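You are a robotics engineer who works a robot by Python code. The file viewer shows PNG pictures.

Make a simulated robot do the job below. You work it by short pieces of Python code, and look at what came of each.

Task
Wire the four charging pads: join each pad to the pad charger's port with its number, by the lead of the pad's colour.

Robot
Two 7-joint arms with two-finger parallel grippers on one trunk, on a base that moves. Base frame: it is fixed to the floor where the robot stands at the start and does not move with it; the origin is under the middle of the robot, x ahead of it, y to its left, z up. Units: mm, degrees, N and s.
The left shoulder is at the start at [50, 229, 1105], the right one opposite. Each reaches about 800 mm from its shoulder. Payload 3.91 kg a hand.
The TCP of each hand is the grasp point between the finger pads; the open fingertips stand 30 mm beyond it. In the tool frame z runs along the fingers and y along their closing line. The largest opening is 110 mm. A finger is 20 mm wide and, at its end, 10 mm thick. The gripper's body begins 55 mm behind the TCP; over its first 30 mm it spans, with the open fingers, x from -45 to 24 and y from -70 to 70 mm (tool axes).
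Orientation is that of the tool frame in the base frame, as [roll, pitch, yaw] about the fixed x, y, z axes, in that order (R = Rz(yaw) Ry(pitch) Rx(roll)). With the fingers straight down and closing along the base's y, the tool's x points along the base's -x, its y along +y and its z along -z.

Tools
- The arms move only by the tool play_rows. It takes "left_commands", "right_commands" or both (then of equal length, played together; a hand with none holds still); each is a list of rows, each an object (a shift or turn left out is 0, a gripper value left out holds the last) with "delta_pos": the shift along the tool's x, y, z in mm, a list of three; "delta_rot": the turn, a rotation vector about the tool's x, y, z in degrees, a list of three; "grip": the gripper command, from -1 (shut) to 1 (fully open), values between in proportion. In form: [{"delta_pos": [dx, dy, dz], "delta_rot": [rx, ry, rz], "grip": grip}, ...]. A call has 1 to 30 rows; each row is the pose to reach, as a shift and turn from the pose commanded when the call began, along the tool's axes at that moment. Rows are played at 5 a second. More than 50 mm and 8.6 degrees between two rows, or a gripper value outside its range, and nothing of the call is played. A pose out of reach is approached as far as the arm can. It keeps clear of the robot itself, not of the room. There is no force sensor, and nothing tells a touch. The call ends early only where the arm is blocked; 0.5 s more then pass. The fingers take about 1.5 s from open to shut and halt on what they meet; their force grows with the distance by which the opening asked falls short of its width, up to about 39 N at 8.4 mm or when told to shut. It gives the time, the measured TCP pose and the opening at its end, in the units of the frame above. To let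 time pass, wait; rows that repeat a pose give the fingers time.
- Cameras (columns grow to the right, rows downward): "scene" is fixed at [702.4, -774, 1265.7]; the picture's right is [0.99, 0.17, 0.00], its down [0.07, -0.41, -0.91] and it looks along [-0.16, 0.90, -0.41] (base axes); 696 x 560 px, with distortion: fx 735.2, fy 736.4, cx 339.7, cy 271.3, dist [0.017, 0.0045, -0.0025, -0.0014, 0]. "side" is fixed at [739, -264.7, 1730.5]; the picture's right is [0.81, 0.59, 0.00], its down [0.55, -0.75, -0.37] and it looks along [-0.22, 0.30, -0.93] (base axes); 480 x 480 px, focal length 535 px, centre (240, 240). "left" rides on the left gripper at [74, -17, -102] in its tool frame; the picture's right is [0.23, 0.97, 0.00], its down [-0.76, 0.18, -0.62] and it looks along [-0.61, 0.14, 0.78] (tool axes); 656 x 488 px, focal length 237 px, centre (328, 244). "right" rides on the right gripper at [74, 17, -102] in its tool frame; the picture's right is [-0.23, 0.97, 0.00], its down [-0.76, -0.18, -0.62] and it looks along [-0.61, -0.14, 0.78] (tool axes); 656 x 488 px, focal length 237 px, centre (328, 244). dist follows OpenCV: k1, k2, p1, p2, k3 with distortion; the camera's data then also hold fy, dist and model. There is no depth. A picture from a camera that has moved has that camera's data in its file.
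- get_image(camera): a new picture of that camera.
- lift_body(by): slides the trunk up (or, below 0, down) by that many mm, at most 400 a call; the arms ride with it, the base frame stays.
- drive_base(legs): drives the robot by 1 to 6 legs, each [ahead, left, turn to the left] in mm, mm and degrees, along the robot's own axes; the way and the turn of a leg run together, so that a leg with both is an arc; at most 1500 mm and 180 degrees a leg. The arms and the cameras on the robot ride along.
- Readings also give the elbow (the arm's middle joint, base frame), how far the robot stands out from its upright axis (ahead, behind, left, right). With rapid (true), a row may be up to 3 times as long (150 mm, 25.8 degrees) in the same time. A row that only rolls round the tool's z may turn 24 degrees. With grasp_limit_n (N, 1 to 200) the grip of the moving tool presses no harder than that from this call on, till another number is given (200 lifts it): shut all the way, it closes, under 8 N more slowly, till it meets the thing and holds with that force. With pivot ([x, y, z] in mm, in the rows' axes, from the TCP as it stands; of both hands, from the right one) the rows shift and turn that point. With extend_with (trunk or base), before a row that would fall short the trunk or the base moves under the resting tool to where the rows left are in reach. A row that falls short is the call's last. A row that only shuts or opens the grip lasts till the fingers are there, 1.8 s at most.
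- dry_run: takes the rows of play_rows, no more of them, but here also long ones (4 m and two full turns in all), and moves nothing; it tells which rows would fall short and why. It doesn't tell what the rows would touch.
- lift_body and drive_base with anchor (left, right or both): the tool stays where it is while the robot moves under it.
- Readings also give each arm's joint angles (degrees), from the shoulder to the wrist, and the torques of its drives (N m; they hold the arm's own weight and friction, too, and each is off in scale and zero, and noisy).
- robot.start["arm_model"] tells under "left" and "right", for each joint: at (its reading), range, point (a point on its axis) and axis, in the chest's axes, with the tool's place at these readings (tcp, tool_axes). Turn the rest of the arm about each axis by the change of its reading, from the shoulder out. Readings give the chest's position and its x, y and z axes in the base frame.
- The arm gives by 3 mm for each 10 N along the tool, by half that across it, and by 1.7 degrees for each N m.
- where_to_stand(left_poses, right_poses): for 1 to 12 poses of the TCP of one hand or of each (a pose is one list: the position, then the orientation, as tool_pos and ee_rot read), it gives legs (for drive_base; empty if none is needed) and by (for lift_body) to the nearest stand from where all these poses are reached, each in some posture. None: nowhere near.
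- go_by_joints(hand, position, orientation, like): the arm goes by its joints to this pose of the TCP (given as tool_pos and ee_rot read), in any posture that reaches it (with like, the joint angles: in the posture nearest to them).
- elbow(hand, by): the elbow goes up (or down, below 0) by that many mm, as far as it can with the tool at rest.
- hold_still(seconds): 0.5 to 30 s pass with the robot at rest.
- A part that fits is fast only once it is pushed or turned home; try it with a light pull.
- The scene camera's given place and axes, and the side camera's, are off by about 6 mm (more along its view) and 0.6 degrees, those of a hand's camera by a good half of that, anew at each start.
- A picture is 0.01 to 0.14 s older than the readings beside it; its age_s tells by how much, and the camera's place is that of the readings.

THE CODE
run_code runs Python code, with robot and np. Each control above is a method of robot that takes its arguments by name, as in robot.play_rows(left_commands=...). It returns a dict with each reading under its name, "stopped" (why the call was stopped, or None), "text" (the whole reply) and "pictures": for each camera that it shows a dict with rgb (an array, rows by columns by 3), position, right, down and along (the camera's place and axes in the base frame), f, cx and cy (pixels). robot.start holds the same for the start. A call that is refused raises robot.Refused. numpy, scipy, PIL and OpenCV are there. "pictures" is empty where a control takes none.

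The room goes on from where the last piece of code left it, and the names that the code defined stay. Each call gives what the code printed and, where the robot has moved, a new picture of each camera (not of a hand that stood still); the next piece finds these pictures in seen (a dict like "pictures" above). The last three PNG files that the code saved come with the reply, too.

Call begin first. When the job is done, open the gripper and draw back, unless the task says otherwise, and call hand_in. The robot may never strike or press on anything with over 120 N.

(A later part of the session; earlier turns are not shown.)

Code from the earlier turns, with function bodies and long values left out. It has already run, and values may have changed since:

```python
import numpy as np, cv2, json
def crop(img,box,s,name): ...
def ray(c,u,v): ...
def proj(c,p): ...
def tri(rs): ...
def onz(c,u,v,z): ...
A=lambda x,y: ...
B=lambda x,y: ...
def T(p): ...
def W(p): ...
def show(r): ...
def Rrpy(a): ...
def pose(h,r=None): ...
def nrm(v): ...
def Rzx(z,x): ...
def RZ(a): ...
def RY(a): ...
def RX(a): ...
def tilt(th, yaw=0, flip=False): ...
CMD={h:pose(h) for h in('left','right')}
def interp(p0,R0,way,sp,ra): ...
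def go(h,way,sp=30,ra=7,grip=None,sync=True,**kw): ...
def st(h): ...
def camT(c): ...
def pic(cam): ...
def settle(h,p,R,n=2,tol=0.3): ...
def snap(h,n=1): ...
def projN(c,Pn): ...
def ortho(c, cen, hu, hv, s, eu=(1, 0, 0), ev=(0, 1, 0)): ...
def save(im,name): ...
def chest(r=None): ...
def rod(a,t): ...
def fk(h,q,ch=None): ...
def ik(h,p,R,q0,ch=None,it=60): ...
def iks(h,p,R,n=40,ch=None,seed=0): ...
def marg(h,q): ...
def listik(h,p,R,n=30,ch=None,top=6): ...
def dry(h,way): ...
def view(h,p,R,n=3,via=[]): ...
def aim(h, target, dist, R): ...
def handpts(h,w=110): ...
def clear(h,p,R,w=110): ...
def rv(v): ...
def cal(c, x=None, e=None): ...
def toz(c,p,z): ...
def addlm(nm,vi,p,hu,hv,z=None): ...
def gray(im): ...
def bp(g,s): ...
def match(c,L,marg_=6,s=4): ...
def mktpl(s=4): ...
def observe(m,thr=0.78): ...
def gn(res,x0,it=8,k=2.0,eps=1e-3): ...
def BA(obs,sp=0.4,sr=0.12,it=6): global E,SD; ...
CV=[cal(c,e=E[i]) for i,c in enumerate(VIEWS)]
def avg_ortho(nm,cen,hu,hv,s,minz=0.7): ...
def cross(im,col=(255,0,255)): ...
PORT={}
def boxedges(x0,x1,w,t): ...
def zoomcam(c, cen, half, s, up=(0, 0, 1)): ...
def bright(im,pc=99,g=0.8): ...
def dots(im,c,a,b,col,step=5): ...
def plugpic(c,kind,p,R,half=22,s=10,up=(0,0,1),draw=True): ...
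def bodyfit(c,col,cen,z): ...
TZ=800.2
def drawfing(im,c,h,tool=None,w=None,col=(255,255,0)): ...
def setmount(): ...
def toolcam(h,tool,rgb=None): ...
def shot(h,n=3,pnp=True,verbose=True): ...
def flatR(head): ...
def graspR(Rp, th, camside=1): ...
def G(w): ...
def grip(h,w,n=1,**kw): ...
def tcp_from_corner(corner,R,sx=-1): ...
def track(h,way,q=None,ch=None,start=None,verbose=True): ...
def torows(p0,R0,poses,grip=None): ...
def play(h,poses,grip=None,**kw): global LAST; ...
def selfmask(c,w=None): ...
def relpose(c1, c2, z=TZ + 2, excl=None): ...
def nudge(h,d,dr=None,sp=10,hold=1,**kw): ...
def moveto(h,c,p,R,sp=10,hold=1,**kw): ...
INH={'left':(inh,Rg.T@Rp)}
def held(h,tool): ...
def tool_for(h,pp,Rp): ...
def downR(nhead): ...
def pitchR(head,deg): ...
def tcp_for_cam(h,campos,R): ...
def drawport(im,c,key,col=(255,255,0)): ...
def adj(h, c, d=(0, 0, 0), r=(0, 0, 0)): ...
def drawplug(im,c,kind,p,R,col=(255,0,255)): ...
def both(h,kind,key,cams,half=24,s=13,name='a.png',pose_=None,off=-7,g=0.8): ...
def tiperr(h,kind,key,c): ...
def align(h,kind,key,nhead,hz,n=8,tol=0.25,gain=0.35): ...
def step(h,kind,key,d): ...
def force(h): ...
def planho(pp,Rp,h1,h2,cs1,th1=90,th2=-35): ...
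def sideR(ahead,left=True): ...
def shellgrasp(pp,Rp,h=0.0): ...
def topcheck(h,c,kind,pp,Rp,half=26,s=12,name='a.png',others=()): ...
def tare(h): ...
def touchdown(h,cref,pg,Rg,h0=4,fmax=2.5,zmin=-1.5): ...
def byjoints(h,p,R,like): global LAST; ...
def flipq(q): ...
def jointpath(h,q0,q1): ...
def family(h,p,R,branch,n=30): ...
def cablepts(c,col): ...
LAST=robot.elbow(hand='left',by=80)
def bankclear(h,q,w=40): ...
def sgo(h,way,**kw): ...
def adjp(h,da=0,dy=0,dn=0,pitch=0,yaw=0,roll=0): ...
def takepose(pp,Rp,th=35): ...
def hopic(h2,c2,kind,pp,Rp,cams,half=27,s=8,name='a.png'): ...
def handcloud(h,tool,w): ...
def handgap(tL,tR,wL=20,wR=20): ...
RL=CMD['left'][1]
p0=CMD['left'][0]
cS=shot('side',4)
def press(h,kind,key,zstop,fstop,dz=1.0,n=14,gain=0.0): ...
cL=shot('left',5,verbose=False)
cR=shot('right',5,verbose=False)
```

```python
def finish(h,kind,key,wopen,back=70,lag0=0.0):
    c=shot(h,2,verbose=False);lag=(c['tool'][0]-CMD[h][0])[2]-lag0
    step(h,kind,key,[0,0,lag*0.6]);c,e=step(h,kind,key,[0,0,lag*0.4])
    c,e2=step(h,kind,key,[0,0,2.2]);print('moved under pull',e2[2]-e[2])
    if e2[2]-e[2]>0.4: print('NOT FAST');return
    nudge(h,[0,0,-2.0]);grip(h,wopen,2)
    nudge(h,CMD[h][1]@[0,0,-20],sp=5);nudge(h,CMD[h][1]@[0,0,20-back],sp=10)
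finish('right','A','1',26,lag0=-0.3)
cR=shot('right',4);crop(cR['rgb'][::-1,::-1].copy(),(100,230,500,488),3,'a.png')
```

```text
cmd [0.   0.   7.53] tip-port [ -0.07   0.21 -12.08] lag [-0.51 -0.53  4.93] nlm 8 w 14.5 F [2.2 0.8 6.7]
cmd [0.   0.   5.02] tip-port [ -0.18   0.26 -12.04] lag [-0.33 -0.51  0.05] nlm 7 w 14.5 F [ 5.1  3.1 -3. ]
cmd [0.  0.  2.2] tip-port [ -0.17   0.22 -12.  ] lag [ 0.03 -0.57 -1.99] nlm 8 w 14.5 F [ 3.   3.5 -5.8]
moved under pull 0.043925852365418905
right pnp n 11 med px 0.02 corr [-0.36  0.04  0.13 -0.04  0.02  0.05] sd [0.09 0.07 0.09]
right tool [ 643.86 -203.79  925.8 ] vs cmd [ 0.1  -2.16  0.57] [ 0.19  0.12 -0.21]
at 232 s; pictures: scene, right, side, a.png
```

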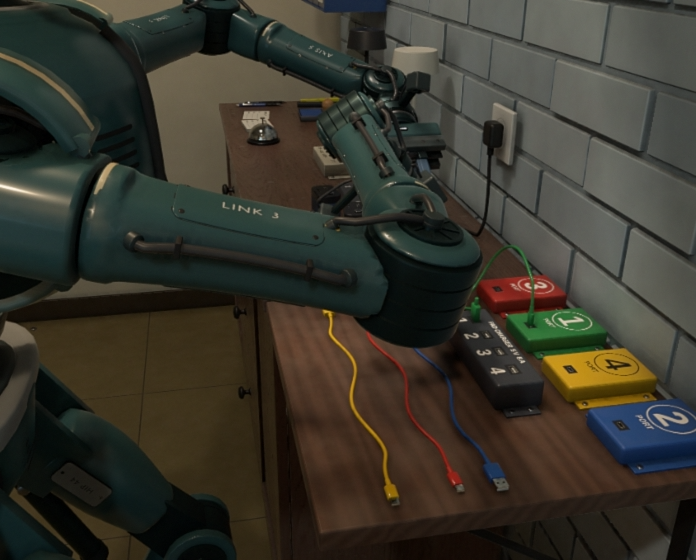

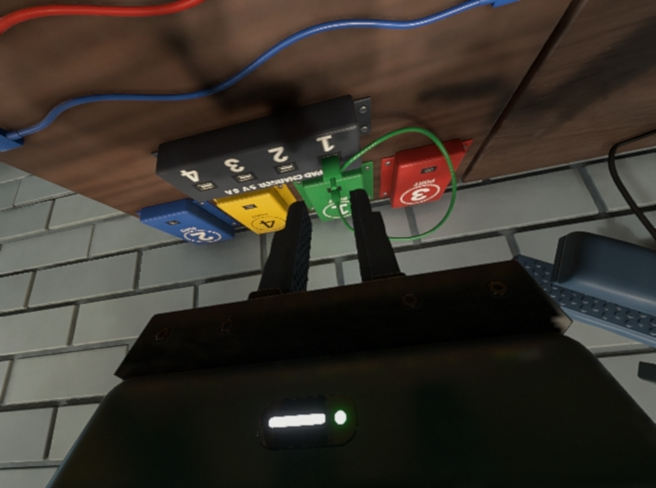

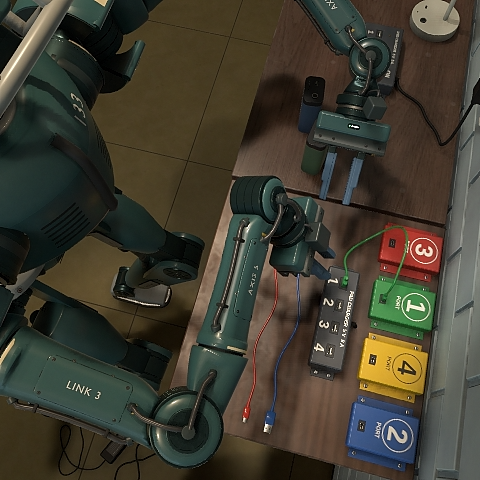

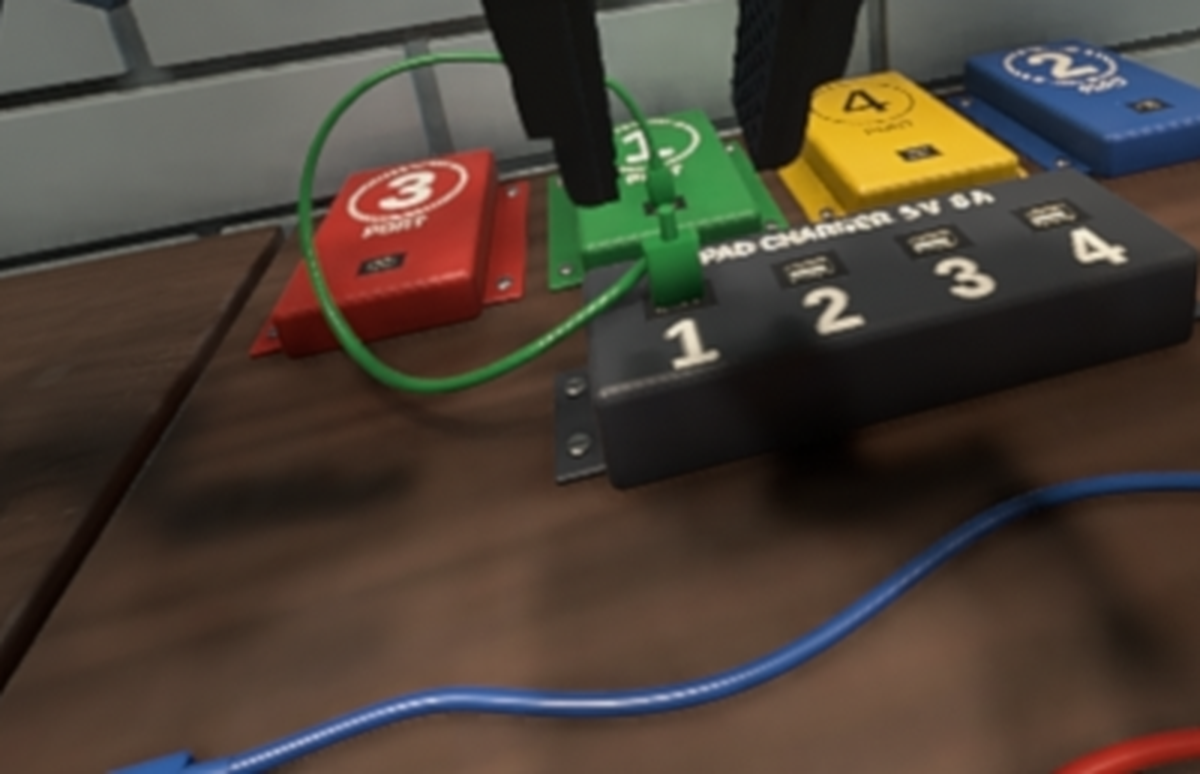

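```python
RWAIT=(np.array([660,-560,1000.]),tilt(35,80))
wR=[([640,-280,975],tilt(35,15)),([640,-450,1000],tilt(35,55)),RWAIT];track('right',wR)
sgo('right',wR,grip=-1,sync=False);st('right')
pp=np.array([524.5,-466,TZ+3]);Rp=flatR(-90)
save(cross(ortho(CV[6],pp,18,25,12)),'a.png')
Rg=graspR(Rp,35);pg=tcp_from_corner(pp+Rp@[-12.5,0,-3],Rg)
wL=[([570,-250,960],tilt(50,-90,True)),(pg+[0,10,60],Rg),(pg+[0,0,22],Rg)];track('left',wL)
print(min(handgap(t,pose('right'),26,0) for t in interp(*pose('left'),wL,30,8)))
```

```text
[ 79.  28. -75. 117.  53. -90.  68.] e 0.0 elbow [ 498. -599. 1066.]
   [ 75.  65. -64. 114.  94. -69.  -8.] e 0.0 elbow [ 366. -740. 1085.]
   [ 74.  66. -61.  88. 113. -86. -58.] e 0.0 elbow [ 359. -744. 1085.]
  worst (18.61696928762133, array([ 77.,  14., -80., 107.,  45., -96.,  82.]))
right p [ 660.3  -562.42  999.3 ] err [ 0.3  -2.42 -0.7 ] rot err [0.44 0.17 0.27] w 0.0 q [70.4, 65.1, -56.0, 87.3, 111.7, -87.7, -58.4] elb [ 360.23 -745.35 1076.9 ]
   [ 117.   32. -129.  116.  -27.   17.  -60.] e 0.0 elbow [ 474.  140. 1228.]
   [ 104.   -1. -127.  102.  -24.   -6.  -54.] e 0.0 elbow [ 529.  -31. 1178.]
   [  97.   -3. -128.   97.  -26.   -7.  -56.] e 0.0 elbow [ 533.  -43. 1142.]
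  worst (18.231016065125402, array([ 117.,   32., -129.,  116.,  -27.,   17.,  -60.]))
154.38757878852644
at 235 s; pictures: scene, right, side, a.png
```

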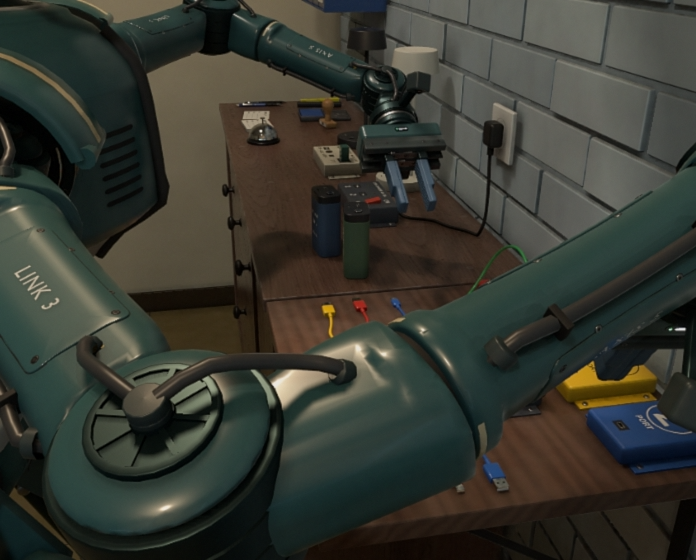

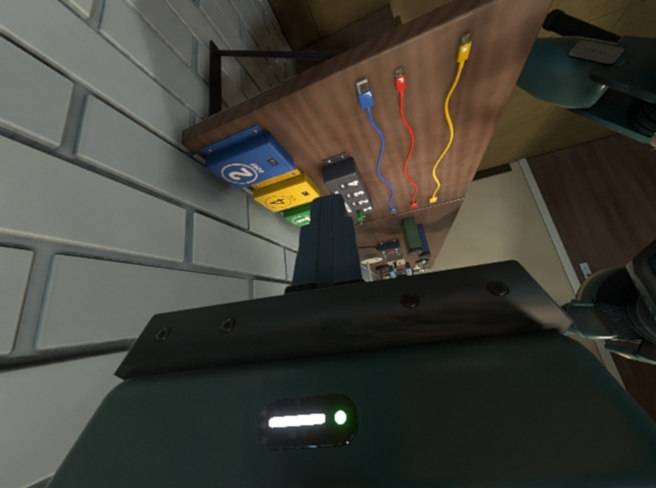

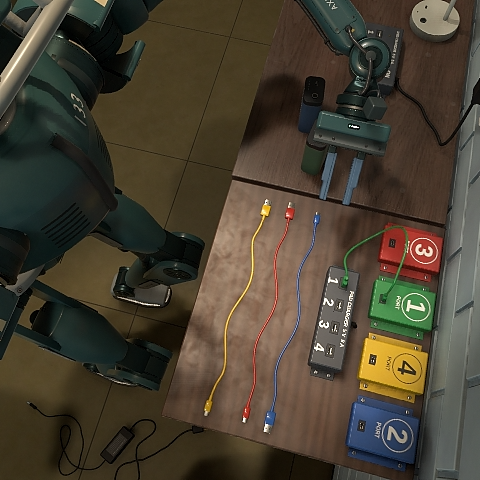

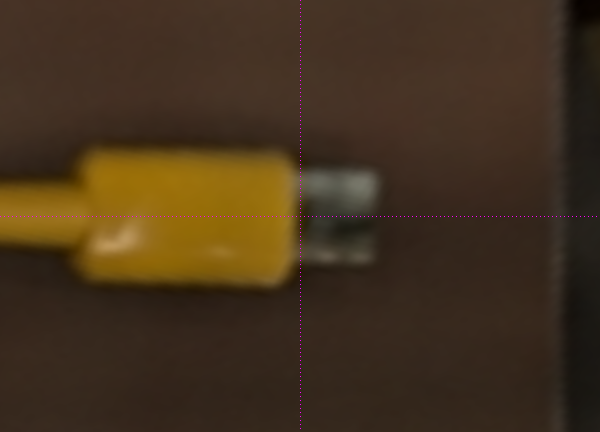

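```python
def setelbow(h,z):
    global LAST
    by=z-T(LAST[h+'_elbow'])[2]
    if abs(by)>10: LAST=robot.elbow(hand=h,by=float(by))
    st(h)
pp=np.array([524.4,-465.6,TZ+3]);Rp=flatR(-91);Rg=graspR(Rp,35);pg=tcp_from_corner(pp+Rp@[-12.8,0,-3],Rg)
sgo('left',([580,-270,960],tilt(35,-90,True)),sync=False);setelbow('left',1090)
wL=[(pg+[0,10,60],Rg),(pg+[0,0,22],Rg)];track('left',wL)
sgo('left',wL,sp=20,sync=False,grip=G(26));st('left')
cL=shot('left',4);topcheck('left',cL,'C',pp,Rp)
```

```text
left p [ 578.7  -271.11  958.7 ] err [-1.3  -1.11 -1.3 ] rot err [-0.2  -0.16  0.22] w 26.4 q [87.8, 30.6, -86.6, 109.7, -84.2, 58.2, -12.2] elb [ 503.83  131.54 1103.1 ]
   [  71.   12.  -92.  102. -110.   33.    1.] e 0.0 elbow [ 517.   32. 1011.]
   [  68.   10.  -95.   97. -112.   30.   -1.] e 0.0 elbow [511.  20. 991.]
  worst (32.54278248780885, array([  68.,   10.,  -95.,   97., -112.,   30.,   -1.]))
left p [ 526.81 -435.87  852.4 ] err [ 1.86 -1.91  4.8 ] rot err [-0.2  -0.17  0.05] w 26.4 q [67.4, 9.2, -93.9, 97.0, -111.7, 30.3, -1.9] elb [510.36  17.33 986.7 ]
left tool [ 527.28 -435.77  851.11] vs cmd [ 2.33 -1.81  3.51] [-0.22 -0.15 -0.  ]
at 241 s; pictures: scene, left, side, a.png
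```

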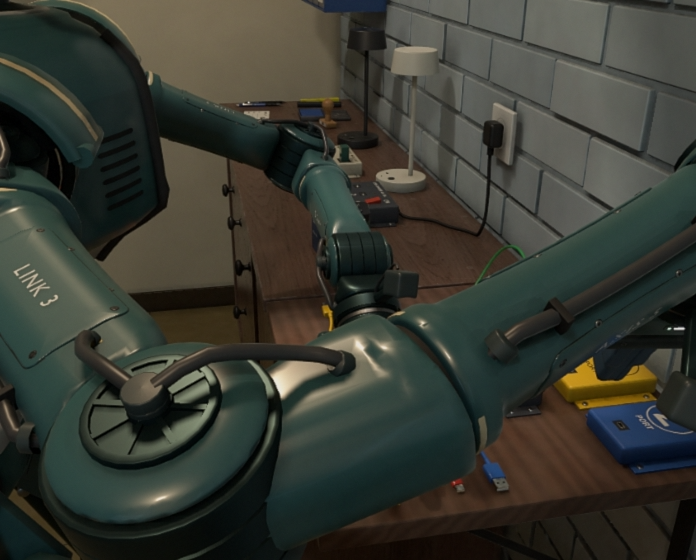

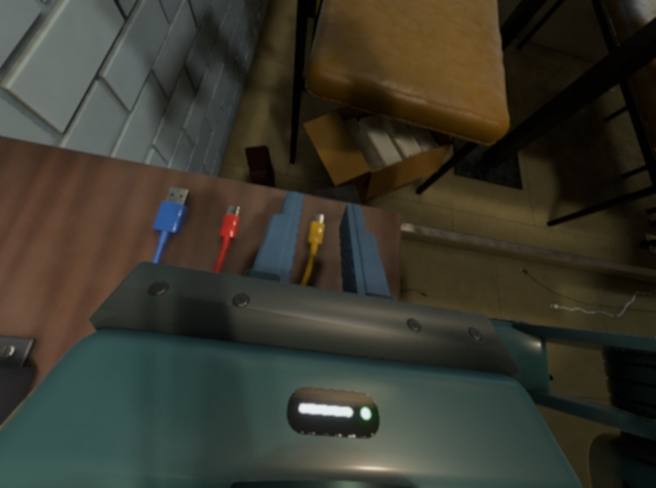

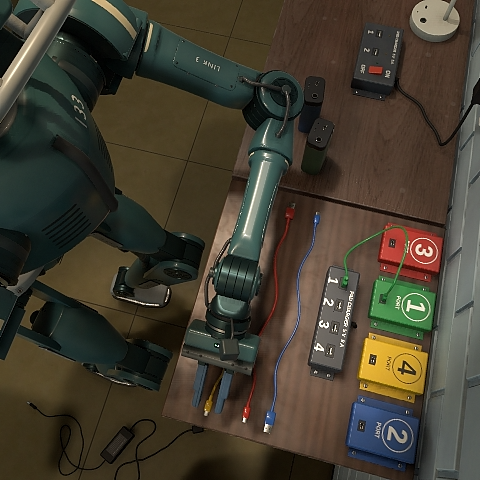

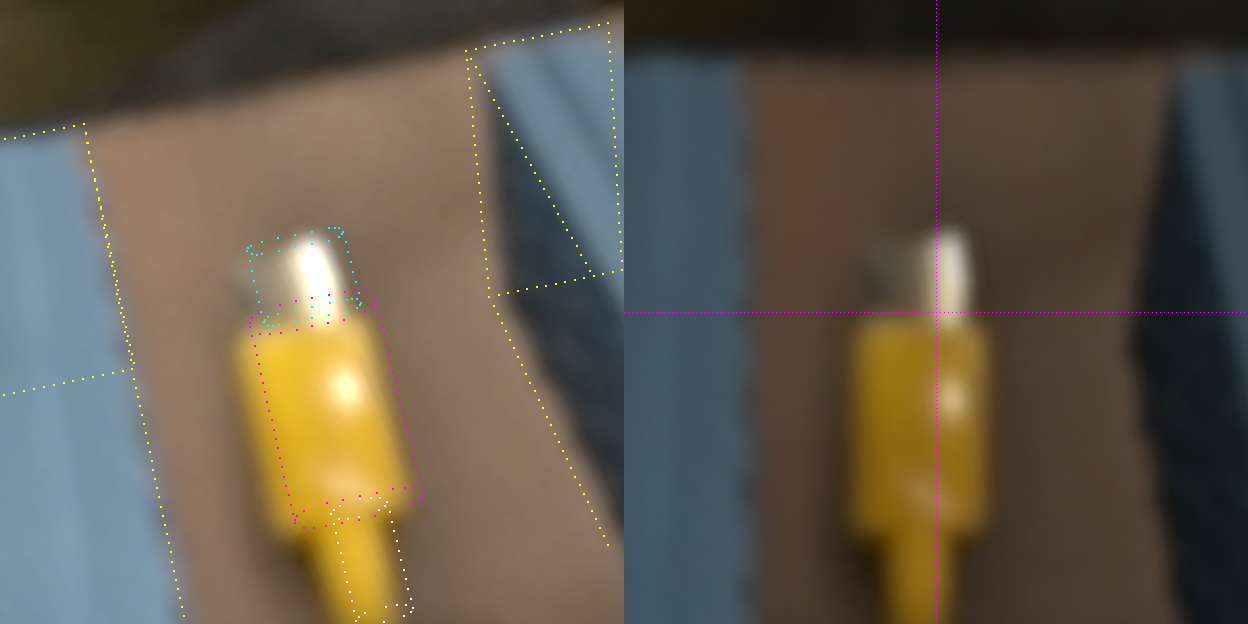

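```python
def touchdown(h,cref,pg,Rg,h0=4,zt=-0.6):
    if h0 is not None: moveto(h,cref,pg+[0,0,h0],Rg,sp=6)
    tare(h);bias=[0.];zs=[]
    for i in range(12):
        c=shot(h,2,verbose=False);nl=c['nlm'];raw=c['tool'][0]-pg
        if nl<4: c=relpose(cref,c)
        e=c['tool'][0]-pg;bias.append(raw[2]-e[2]);z=e[2]+np.mean(bias);F=force(h);zs.append(e[2])
        print('rel',e,'z %.2f'%z,'F',F.round(1),c.get('n'),nl)
        if z<zt or (len(zs)>2 and z<1.2 and zs[-3]-zs[-1]<0.45) or F[2]>6: break
        nudge(h,[-0.3*e[0],-0.3*e[1],-1.0 if z>1.5 else -0.7])
    return c
pp=pp+Rp@[-0.5,1.2,0];Rp=flatR(-91.3);Rg=graspR(Rp,35);pg=tcp_from_corner(pp+Rp@[-12.6,0,-3],Rg)
c1=touchdown('left',cL,pg,Rg,zt=-0.3)
topcheck('left',c1,'C',pp,Rp)
```

```text
rel [-2.57  0.24  1.8 ] z 1.84 F [-0. -0. -0.] 24 0
rel [-1.66 -0.34  1.74] z 1.86 F [ 0.4 -1.7 -1.1] 24 0
rel [-0.65  0.77  0.78] z 1.01 F [ 0.1 -2.3 -1.6] 24 0
rel [-0.51  1.73 -0.29] z -0.16 F [ 0.2 -0.8 -0.6] 24 0
rel [ 0.24 -0.78 -0.81] z -0.64 F [0.3 0.2 1.4] 24 0
at 244 s; pictures: scene, left, side, a.png
```

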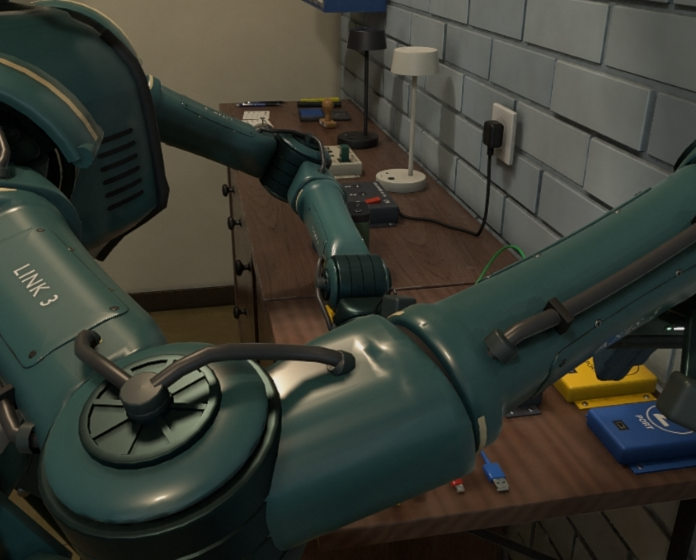

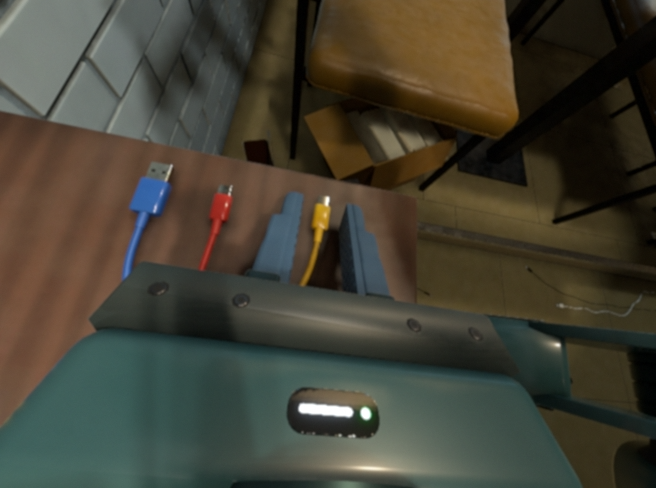

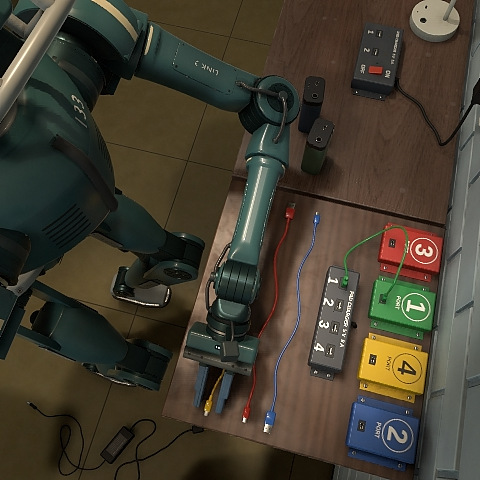

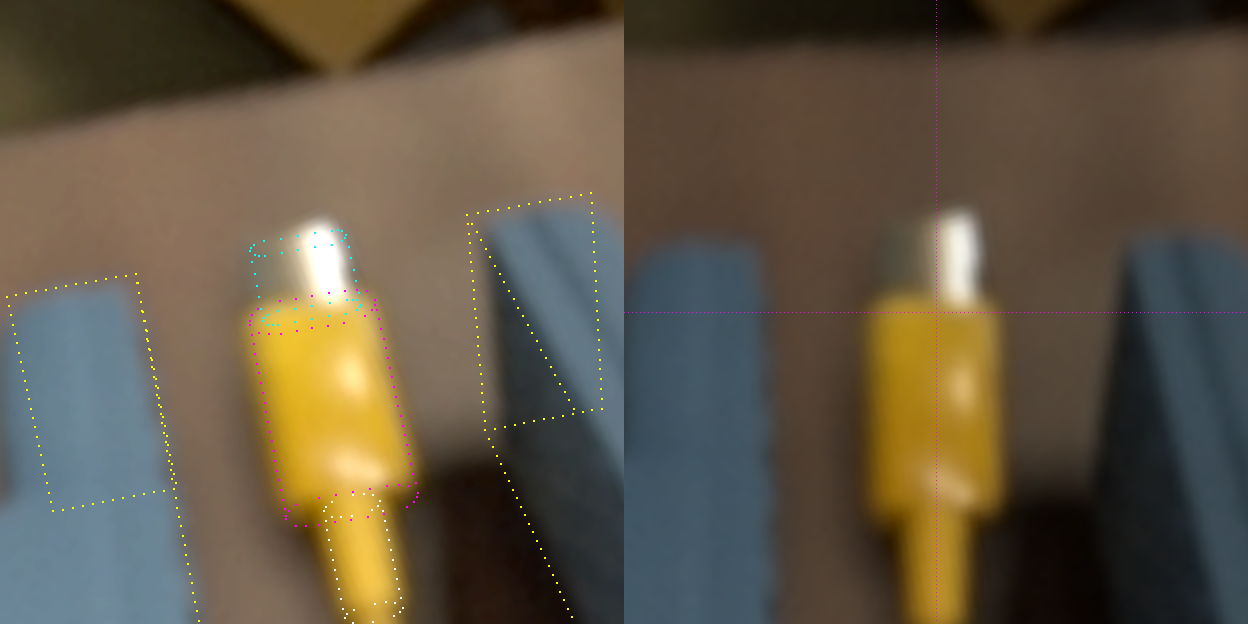

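```python
pp=pp+Rp@[0.9,0.2,0]
grip('left',16);grip('left',0,2);print(LAST['left_width'])
c3=relpose(cL,shot('left',2,verbose=False));pt,Rt=c3['tool'];inh=Rt.T@(pp-pt);inh[1]=0;INH['left']=(inh,Rg.T@Rp);print(inh)
nudge('left',[0,0,30]);print(LAST['left_width'])
c4=shot('left',4);topcheck('left',c4,'C',*held('left',c4['tool']))
way=[tool_for('left',[545,-430,880],pitchR(-90,20)),tool_for('left',[585,-380,900],pitchR(-115,55)),tool_for('left',[650,-345,900],downR(-155))]
way2=[tool_for('left',[730,-325,885],downR(180)),tool_for('left',PORT['Y']+[0,0,25],downR(180))]
track('left',way+way2);print(min(handgap(t,pose('right'),10,0) for t in interp(*pose('left'),way+way2,30,8)))
```

```text
9.9
[ 1.21  0.   39.28]
9.5
left tool [ 525.77 -433.89  854.18] vs cmd [ 0.17 -1.29  1.5 ] [-0.23 -0.24  0.11]
   [ 83.   6. -91.  98. -98.  55.   2.] e 0.0 elbow [ 534.    3. 1072.]
   [ 96. -10. -94.  72. -82.  87. -33.] e 0.0 elbow [ 526.  -85. 1143.]
   [ 105.  -16. -109.   79. -102.   87.  -59.] e 0.0 elbow [ 510. -115. 1181.]
   [ 103.   -4. -113.   81. -110.   67.  -87.] e 0.0 elbow [ 528.  -50. 1172.]
   [  97.   -5. -115.   70. -112.   62.  -92.] e 0.0 elbow [ 531.  -57. 1141.]
  worst (7.14038113491778, array([ 105.,  -16., -109.,   79., -102.,   87.,  -59.]))
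89.04401914494082
at 247 s; pictures: scene, left, side, a.png
```

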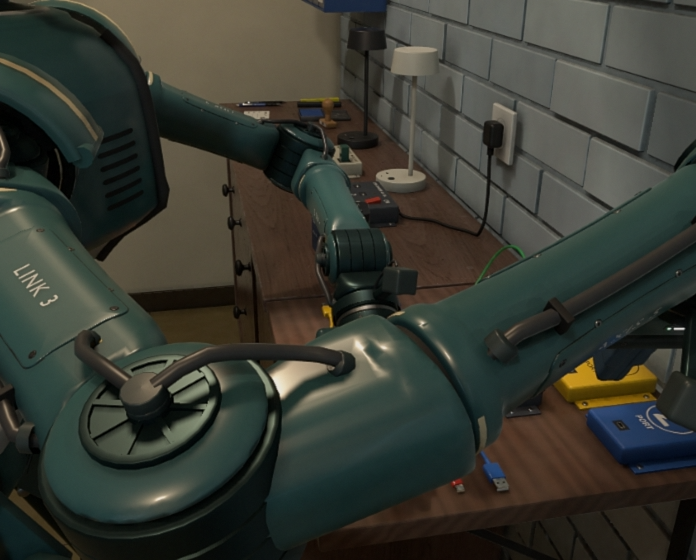

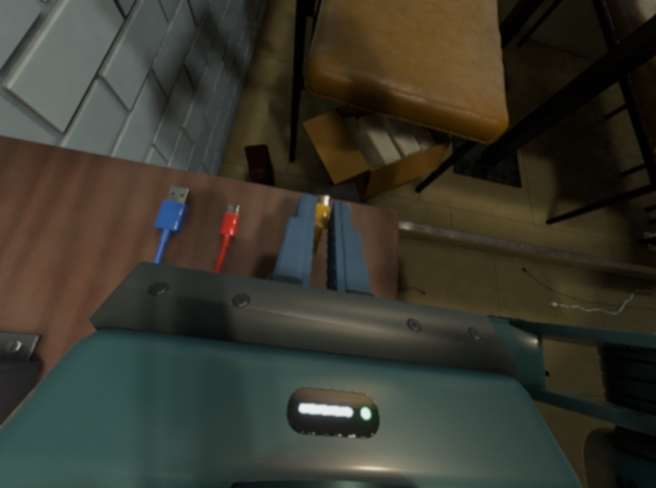

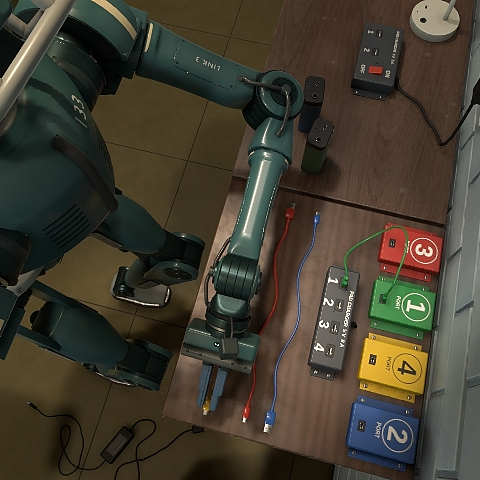

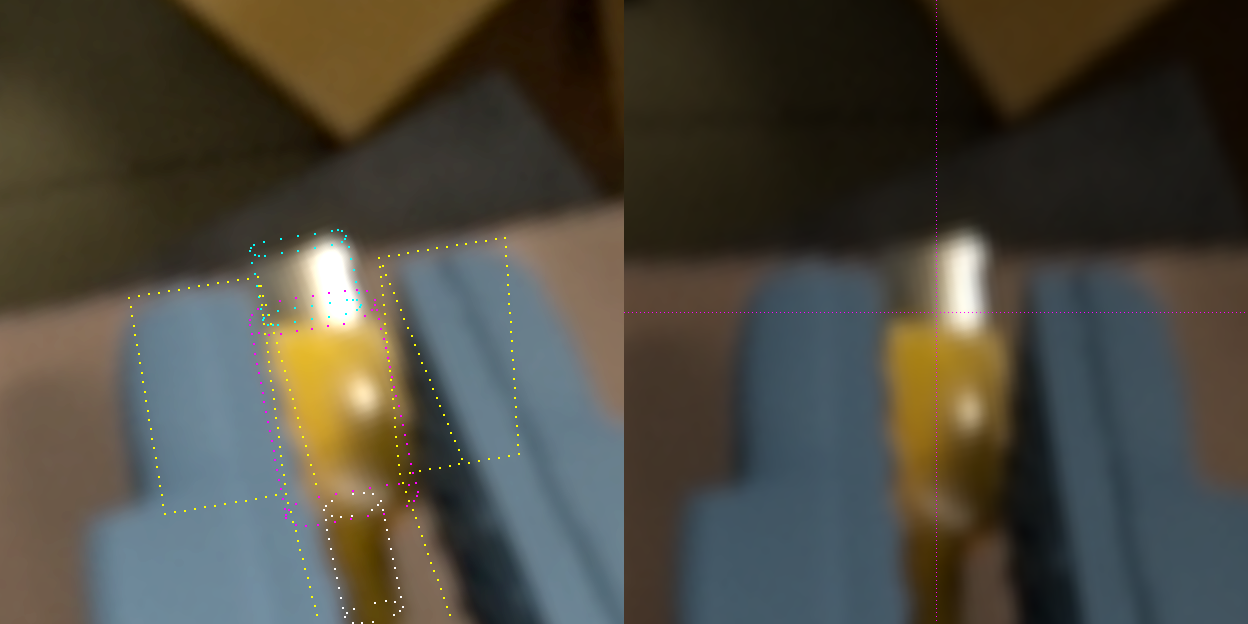

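```python
adjp('left',da=-1.0,dy=-0.3)
sgo('left',way+way2,sp=15,ra=5,sync=False);st('left')
Rv=tilt(63,80);pv=tcp_for_cam('right',[745,-508,885],Rv)
wR=[(pv+[-30,-60,40],Rv),(pv,Rv)];track('right',wR)
tF=tool_for('left',PORT['Y'],downR(180));print(handgap(tF,(pv,Rv),10,0),handgap(pose('left'),(pv,Rv),10,0))
sgo('right',wR,sp=20,sync=False);st('right')
cL=shot('left');moveto('left',cL,*tool_for('left',PORT['Y']+[0,0,6.7+6],downR(180)),sp=5)
cL=shot('left',6);cR=shot('right',6)
both('left','C','Y',[cL,cR])
```

```text
left p [ 747.17 -317.57  881.4 ] err [-2.67 -0.79  1.12] rot err [ 0.  -0.2  0.1] w 9.8 q [97.1, -5.0, -114.9, 70.7, -112.0, 62.3, -91.9] elb [ 529.63  -56.34 1139.2 ]
   [ 62.  45. -56.  68. 126. -70. -73.] e 0.0 elbow [ 430. -676. 1013.]
   [ 63.  34. -58.  59. 123. -66. -76.] e 0.0 elbow [ 462. -628.  997.]
  worst (32.14280326823523, array([ 71.,  63., -59.,  86., 115., -83., -59.]))
15.585215612918518 12.50433401524306
right p [ 783.97 -386.65  905.2 ] err [ 1.04 -0.32  0.  ] rot err [0.21 0.05 0.18] w 0.0 q [62.3, 33.1, -57.0, 57.4, 121.9, -67.0, -76.2] elb [ 465.09 -626.65  997.  ]
left pnp n 13 med px 0.07 corr [ 0.38  0.59 -0.33 -0.03  0.03  0.02] sd [0.02 0.02 0.03]
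left tool [ 748.31 -317.25  881.58] vs cmd [-1.53 -0.47  1.31] [-0.02 -0.17  0.18]
left pnp n 11 med px 0.04 corr [ 0.31 -1.1  -0.13 -0.05  0.02 -0.05] sd [0.02 0.02 0.03]
left tool [ 751.2  -317.94  867.86] vs cmd [-0.17 -1.33  2.19] [-0.05 -0.37  0.34]
right pnp n 3 med px 0.04 corr [-0.21  0.3  -0.2  -0.08 -0.07 -0.02] sd [0.14 0.08 0.09]
right tool [ 784.23 -387.15  904.85] vs cmd [ 1.3  -0.82 -0.35] [ 0.12 -0.02  0.15]
tip - port [ 1.49 -0.82  6.96] axis [0.003, -0.001, -1.0] n [-1.0, -0.003, -0.003]
at 259 s; pictures: scene, right, left, side, a.png
```

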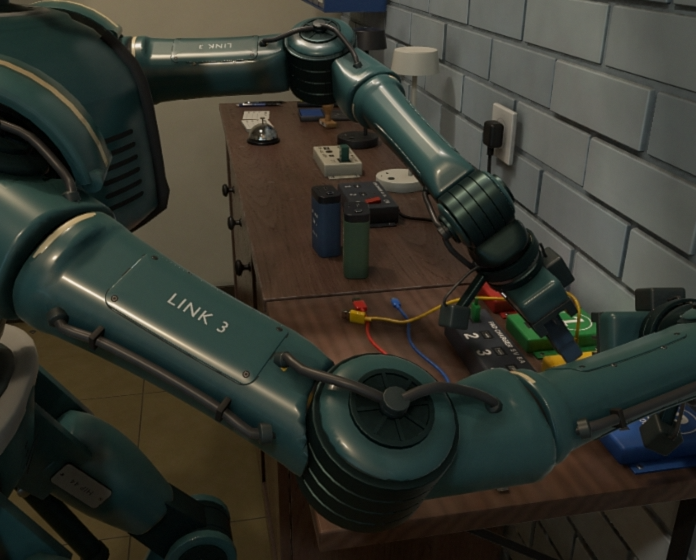

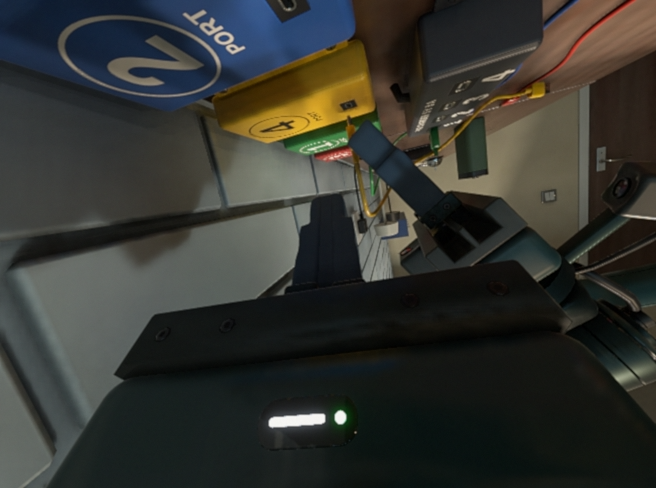

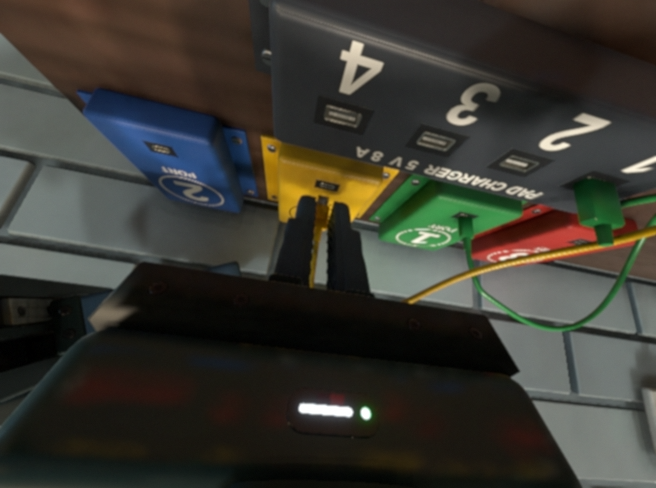

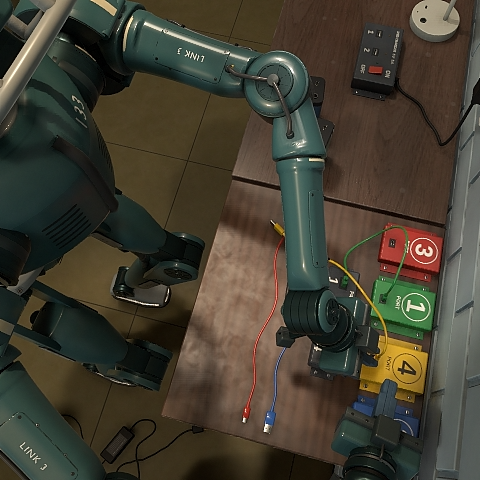

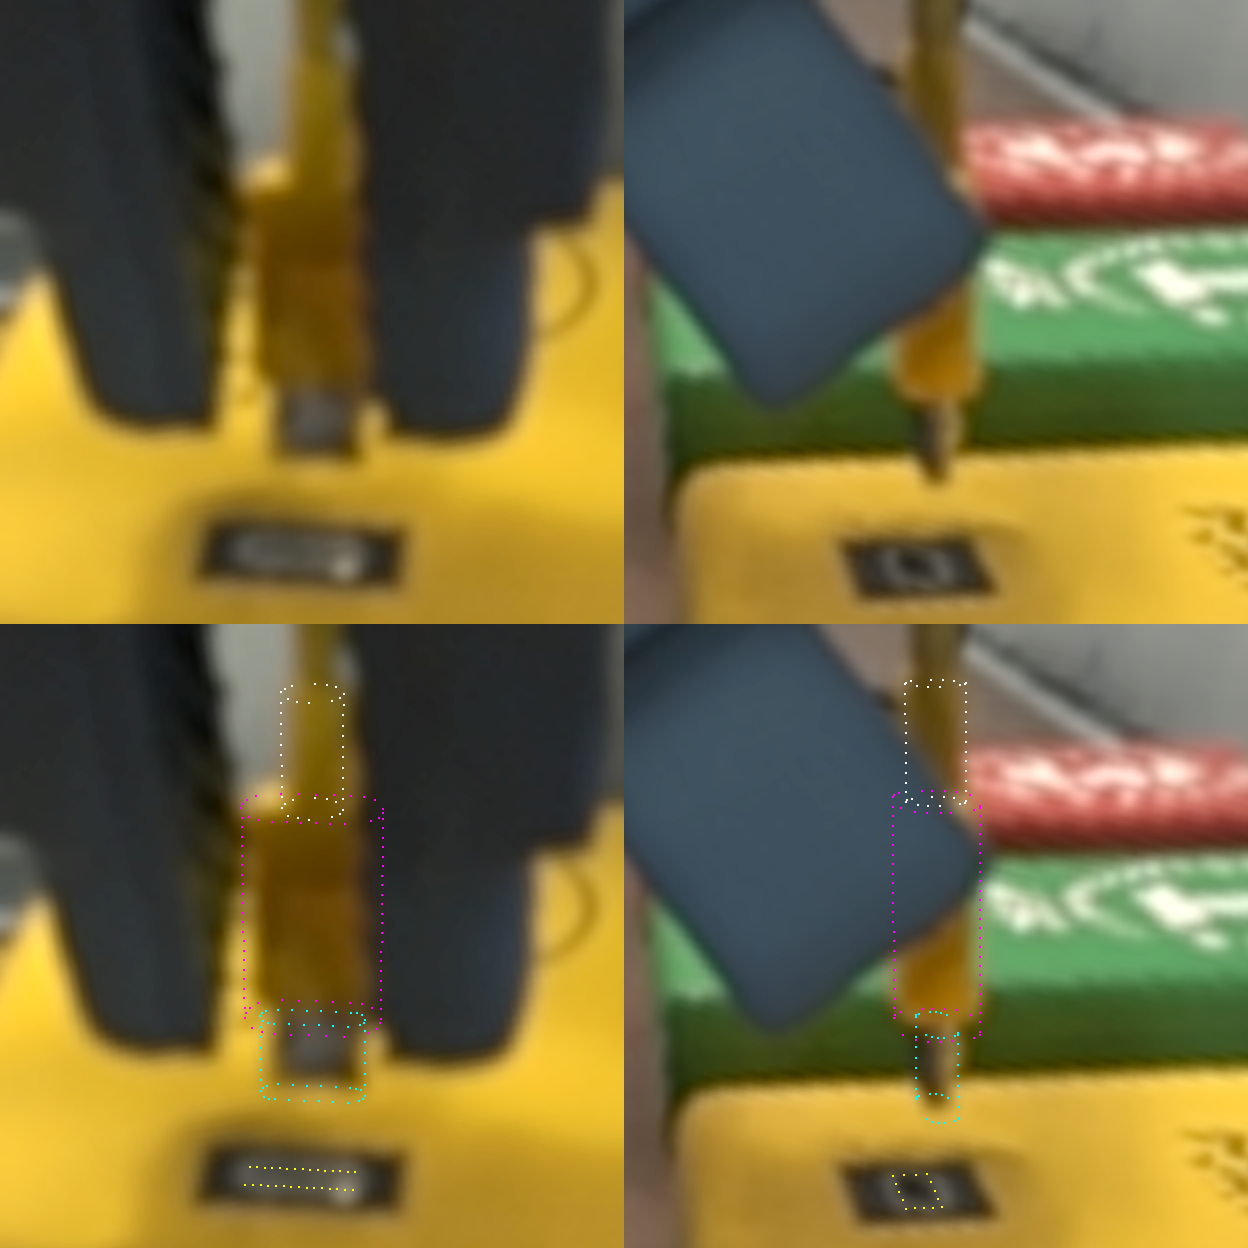

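```python
adj('left',cL,[0,-0.3,0.7])
nudge('left',[-0.9,0.7,-5.0],sp=3)
cL=align('left','C','Y',180,1.3);tare('left')
cL,e=press('left','C','Y',-2.2,6,0.9,9)
cR=shot('right',5,verbose=False);cL=shot('left',5,verbose=False)
both('left','C','Y',[cL,cR],22,13,off=-6)
```

```text
tip-port [ 0.37 -0.77  2.57] ang [ 0.03  0.18 -0.19] nlm 11 cmd [ 0.63  0.87 -0.91]
tip-port [0.49 0.18 2.37] ang [ 0.06  0.15 -0.14] nlm 10 cmd [ 0.5   1.14 -1.35]
tip-port [0.59 0.35 1.5 ] ang [ 0.05  0.14 -0.18] nlm 10 cmd [ 0.33  1.07 -1.73]
tip-port [0.55 0.21 1.36] ang [ 0.05  0.14 -0.17] nlm 10 cmd [ 0.12  0.95 -1.79]
tip-port [0.5  0.14 1.41] ang [ 0.05  0.15 -0.16] nlm 10 cmd [-0.07  0.88 -1.82]
tip-port [ 0.32 -0.95  1.47] ang [ 0.05  0.16 -0.16] nlm 10 cmd [-0.24  0.83 -1.85]
tip-port [0.37 0.01 1.21] ang [ 0.04  0.15 -0.17] nlm 10 cmd [-0.36  1.16 -1.91]
tip-port [-0.07  0.36  1.48] ang [ 0.01  0.22 -0.17] nlm 10 cmd [-0.49  1.16 -1.88]
tip-port [-0.24  0.01  1.2 ] ang [ 0.05  0.13 -0.18] nlm 10 cmd [-0.46  1.03 -1.95]
cmd [-0.  -0.  -0.9] tip-port [0.11 0.02 0.38] lag [ 0.43 -1.02  1.84] nlm 10 w 9.7 F [ 0.8 -0.1 -0.4]
cmd [-0.  -0.  -0.9] tip-port [0.12 0.02 0.37] lag [ 0.47 -1.03  2.76] nlm 10 w 9.7 F [0.1 0.1 0.1]
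cmd [-0.  -0.  -0.9] tip-port [ 0.1  -0.06 -0.54] lag [ 0.4  -1.09  2.71] nlm 10 w 9.7 F [-0.1  0.   2.2]
cmd [-0.   0.  -0.9] tip-port [ 0.12 -0.05 -1.13] lag [ 0.36 -1.11  2.98] nlm 10 w 9.7 F [-0.   0.1  3.1]
cmd [-0.   0.  -0.9] tip-port [ 0.11 -0.27 -1.41] lag [ 0.51 -1.18  3.7 ] nlm 10 w 9.7 F [0.2 1.4 3.6]
cmd [-0.   0.  -0.9] tip-port [ 0.12 -0.31 -1.53] lag [ 0.51 -1.01  4.48] nlm 10 w 9.7 F [-0.9  0.7  6. ]
cmd [-0.   0.  -0.9] tip-port [ 0.09 -0.37 -1.87] lag [ 0.43 -1.02  5.  ] nlm 10 w 9.7 F [-1.2  0.6  7.9]
tip - port [ 0.09 -0.37 -1.87] axis [0.003, -0.008, -1.0] n [-1.0, 0.004, -0.003]
at 268 s; pictures: scene, left, side, a.png
```

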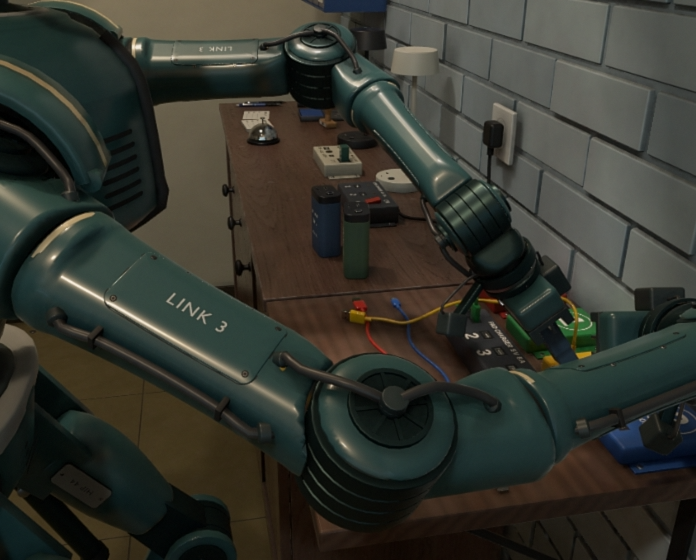

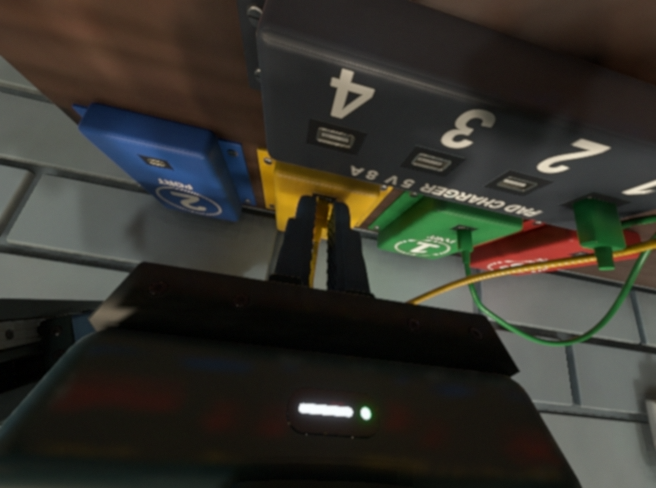

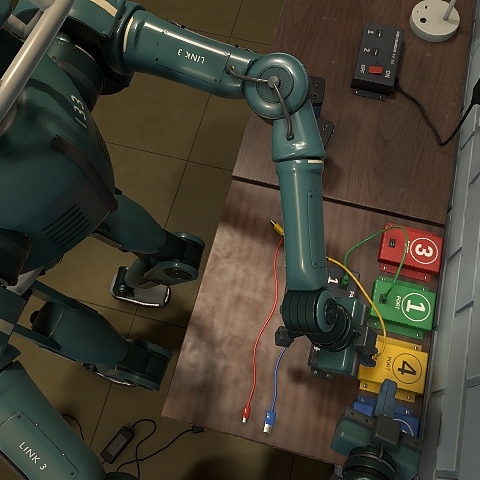

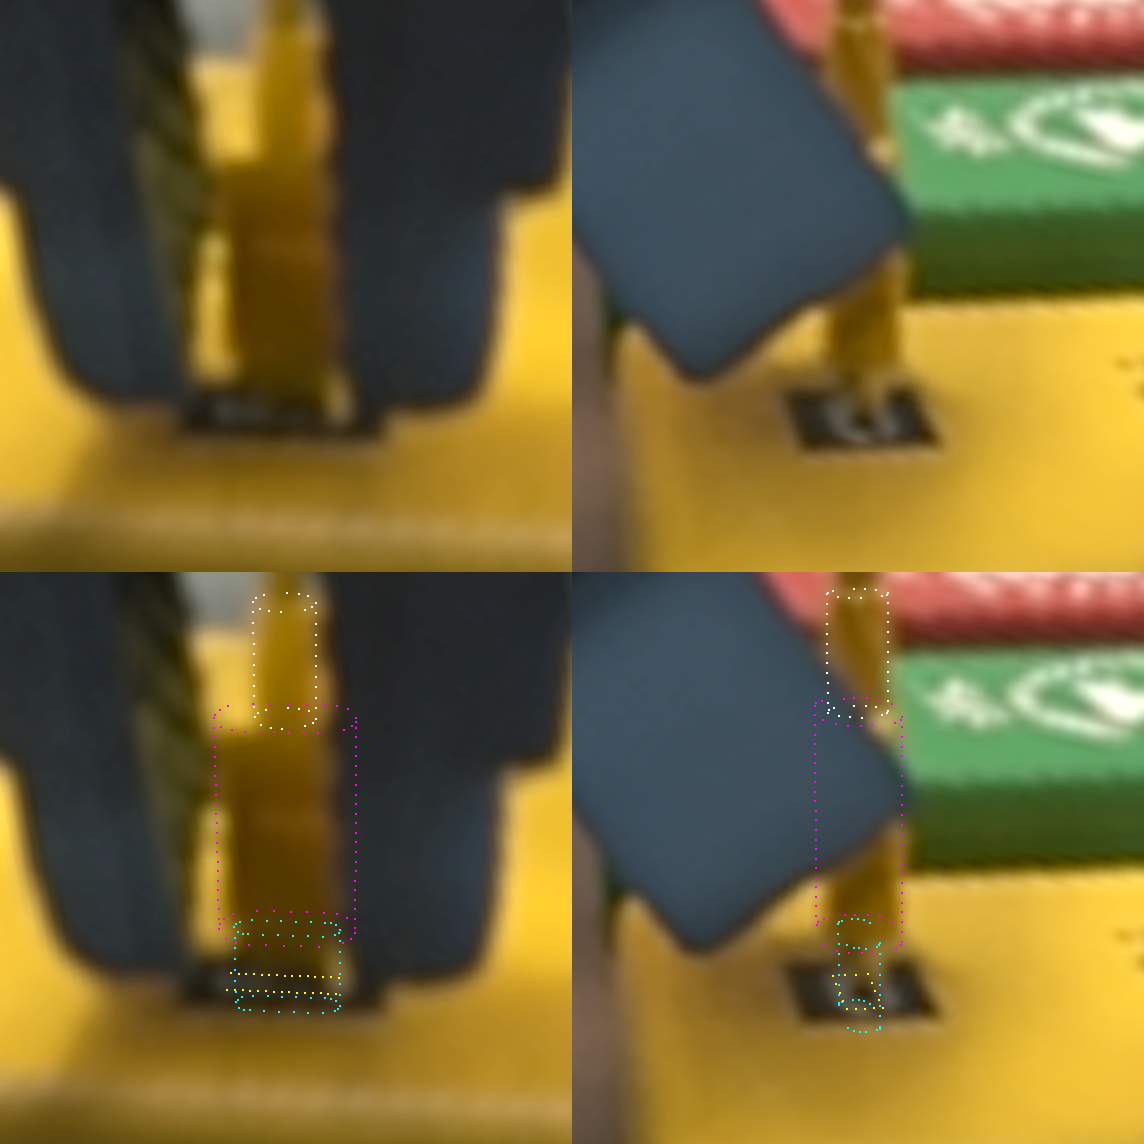

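```python
cL,e=press('left','C','Y',-7.6,17.5,1.3,12)
cR=shot('right',5,verbose=False);cL=shot('left',5,verbose=False)
both('left','C','Y',[cL,cR],22,13,off=-6)
```

```text
cmd [-0.  -0.  -1.3] tip-port [ 0.12 -0.39 -2.1 ] lag [ 0.25 -1.14  5.95] nlm 10 w 9.7 F [ 1.  -0.1  8.6]
cmd [-0.   0.  -1.3] tip-port [ 0.14 -0.39 -2.76] lag [ 0.36 -1.15  6.65] nlm 10 w 9.7 F [-0.4  0.4  8.3]
cmd [-0.   0.  -1.3] tip-port [ 0.18 -0.4  -3.12] lag [ 0.35 -1.18  7.56] nlm 9 w 9.7 F [-1.6  0.9 10.2]
cmd [-0.   0.  -1.3] tip-port [ 0.16 -0.47 -3.77] lag [ 0.22 -1.28  8.14] nlm 10 w 9.7 F [-2.2  1.1 12.7]
cmd [-0.   0.  -1.3] tip-port [ 0.15 -0.53 -3.96] lag [ 0.18 -1.32  9.24] nlm 10 w 9.7 F [-2.6  1.4 13.5]
cmd [-0.   0.  -1.3] tip-port [ 0.24 -0.56 -6.69] lag [ 0.25 -1.45  7.79] nlm 9 w 9.7 F [-0.1  1.7 10.5]
cmd [-0.   0.  -1.3] tip-port [ 0.26 -0.57 -7.43] lag [ 0.21 -1.38  8.32] nlm 9 w 9.7 F [ 0.   1.4 11.4]
cmd [-0.   0.  -1.3] tip-port [ 0.27 -0.56 -7.47] lag [ 0.26 -1.38  9.6 ] nlm 9 w 9.7 F [-2.   1.5 12.9]
cmd [-0.   0.  -1.3] tip-port [ 0.27 -0.57 -7.48] lag [ 0.27 -1.39 10.89] nlm 9 w 9.7 F [-2.6  1.7 13.8]
cmd [-0.   0.  -1.3] tip-port [ 0.24 -0.66 -7.55] lag [ 0.18 -1.48 12.1 ] nlm 9 w 9.7 F [-4.4  2.6 18. ]
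tip - port [ 0.24 -0.66 -7.55] axis [0.014, -0.005, -1.0] n [-1.0, 0.001, -0.014]
at 273 s; pictures: scene, left, side, a.png
```

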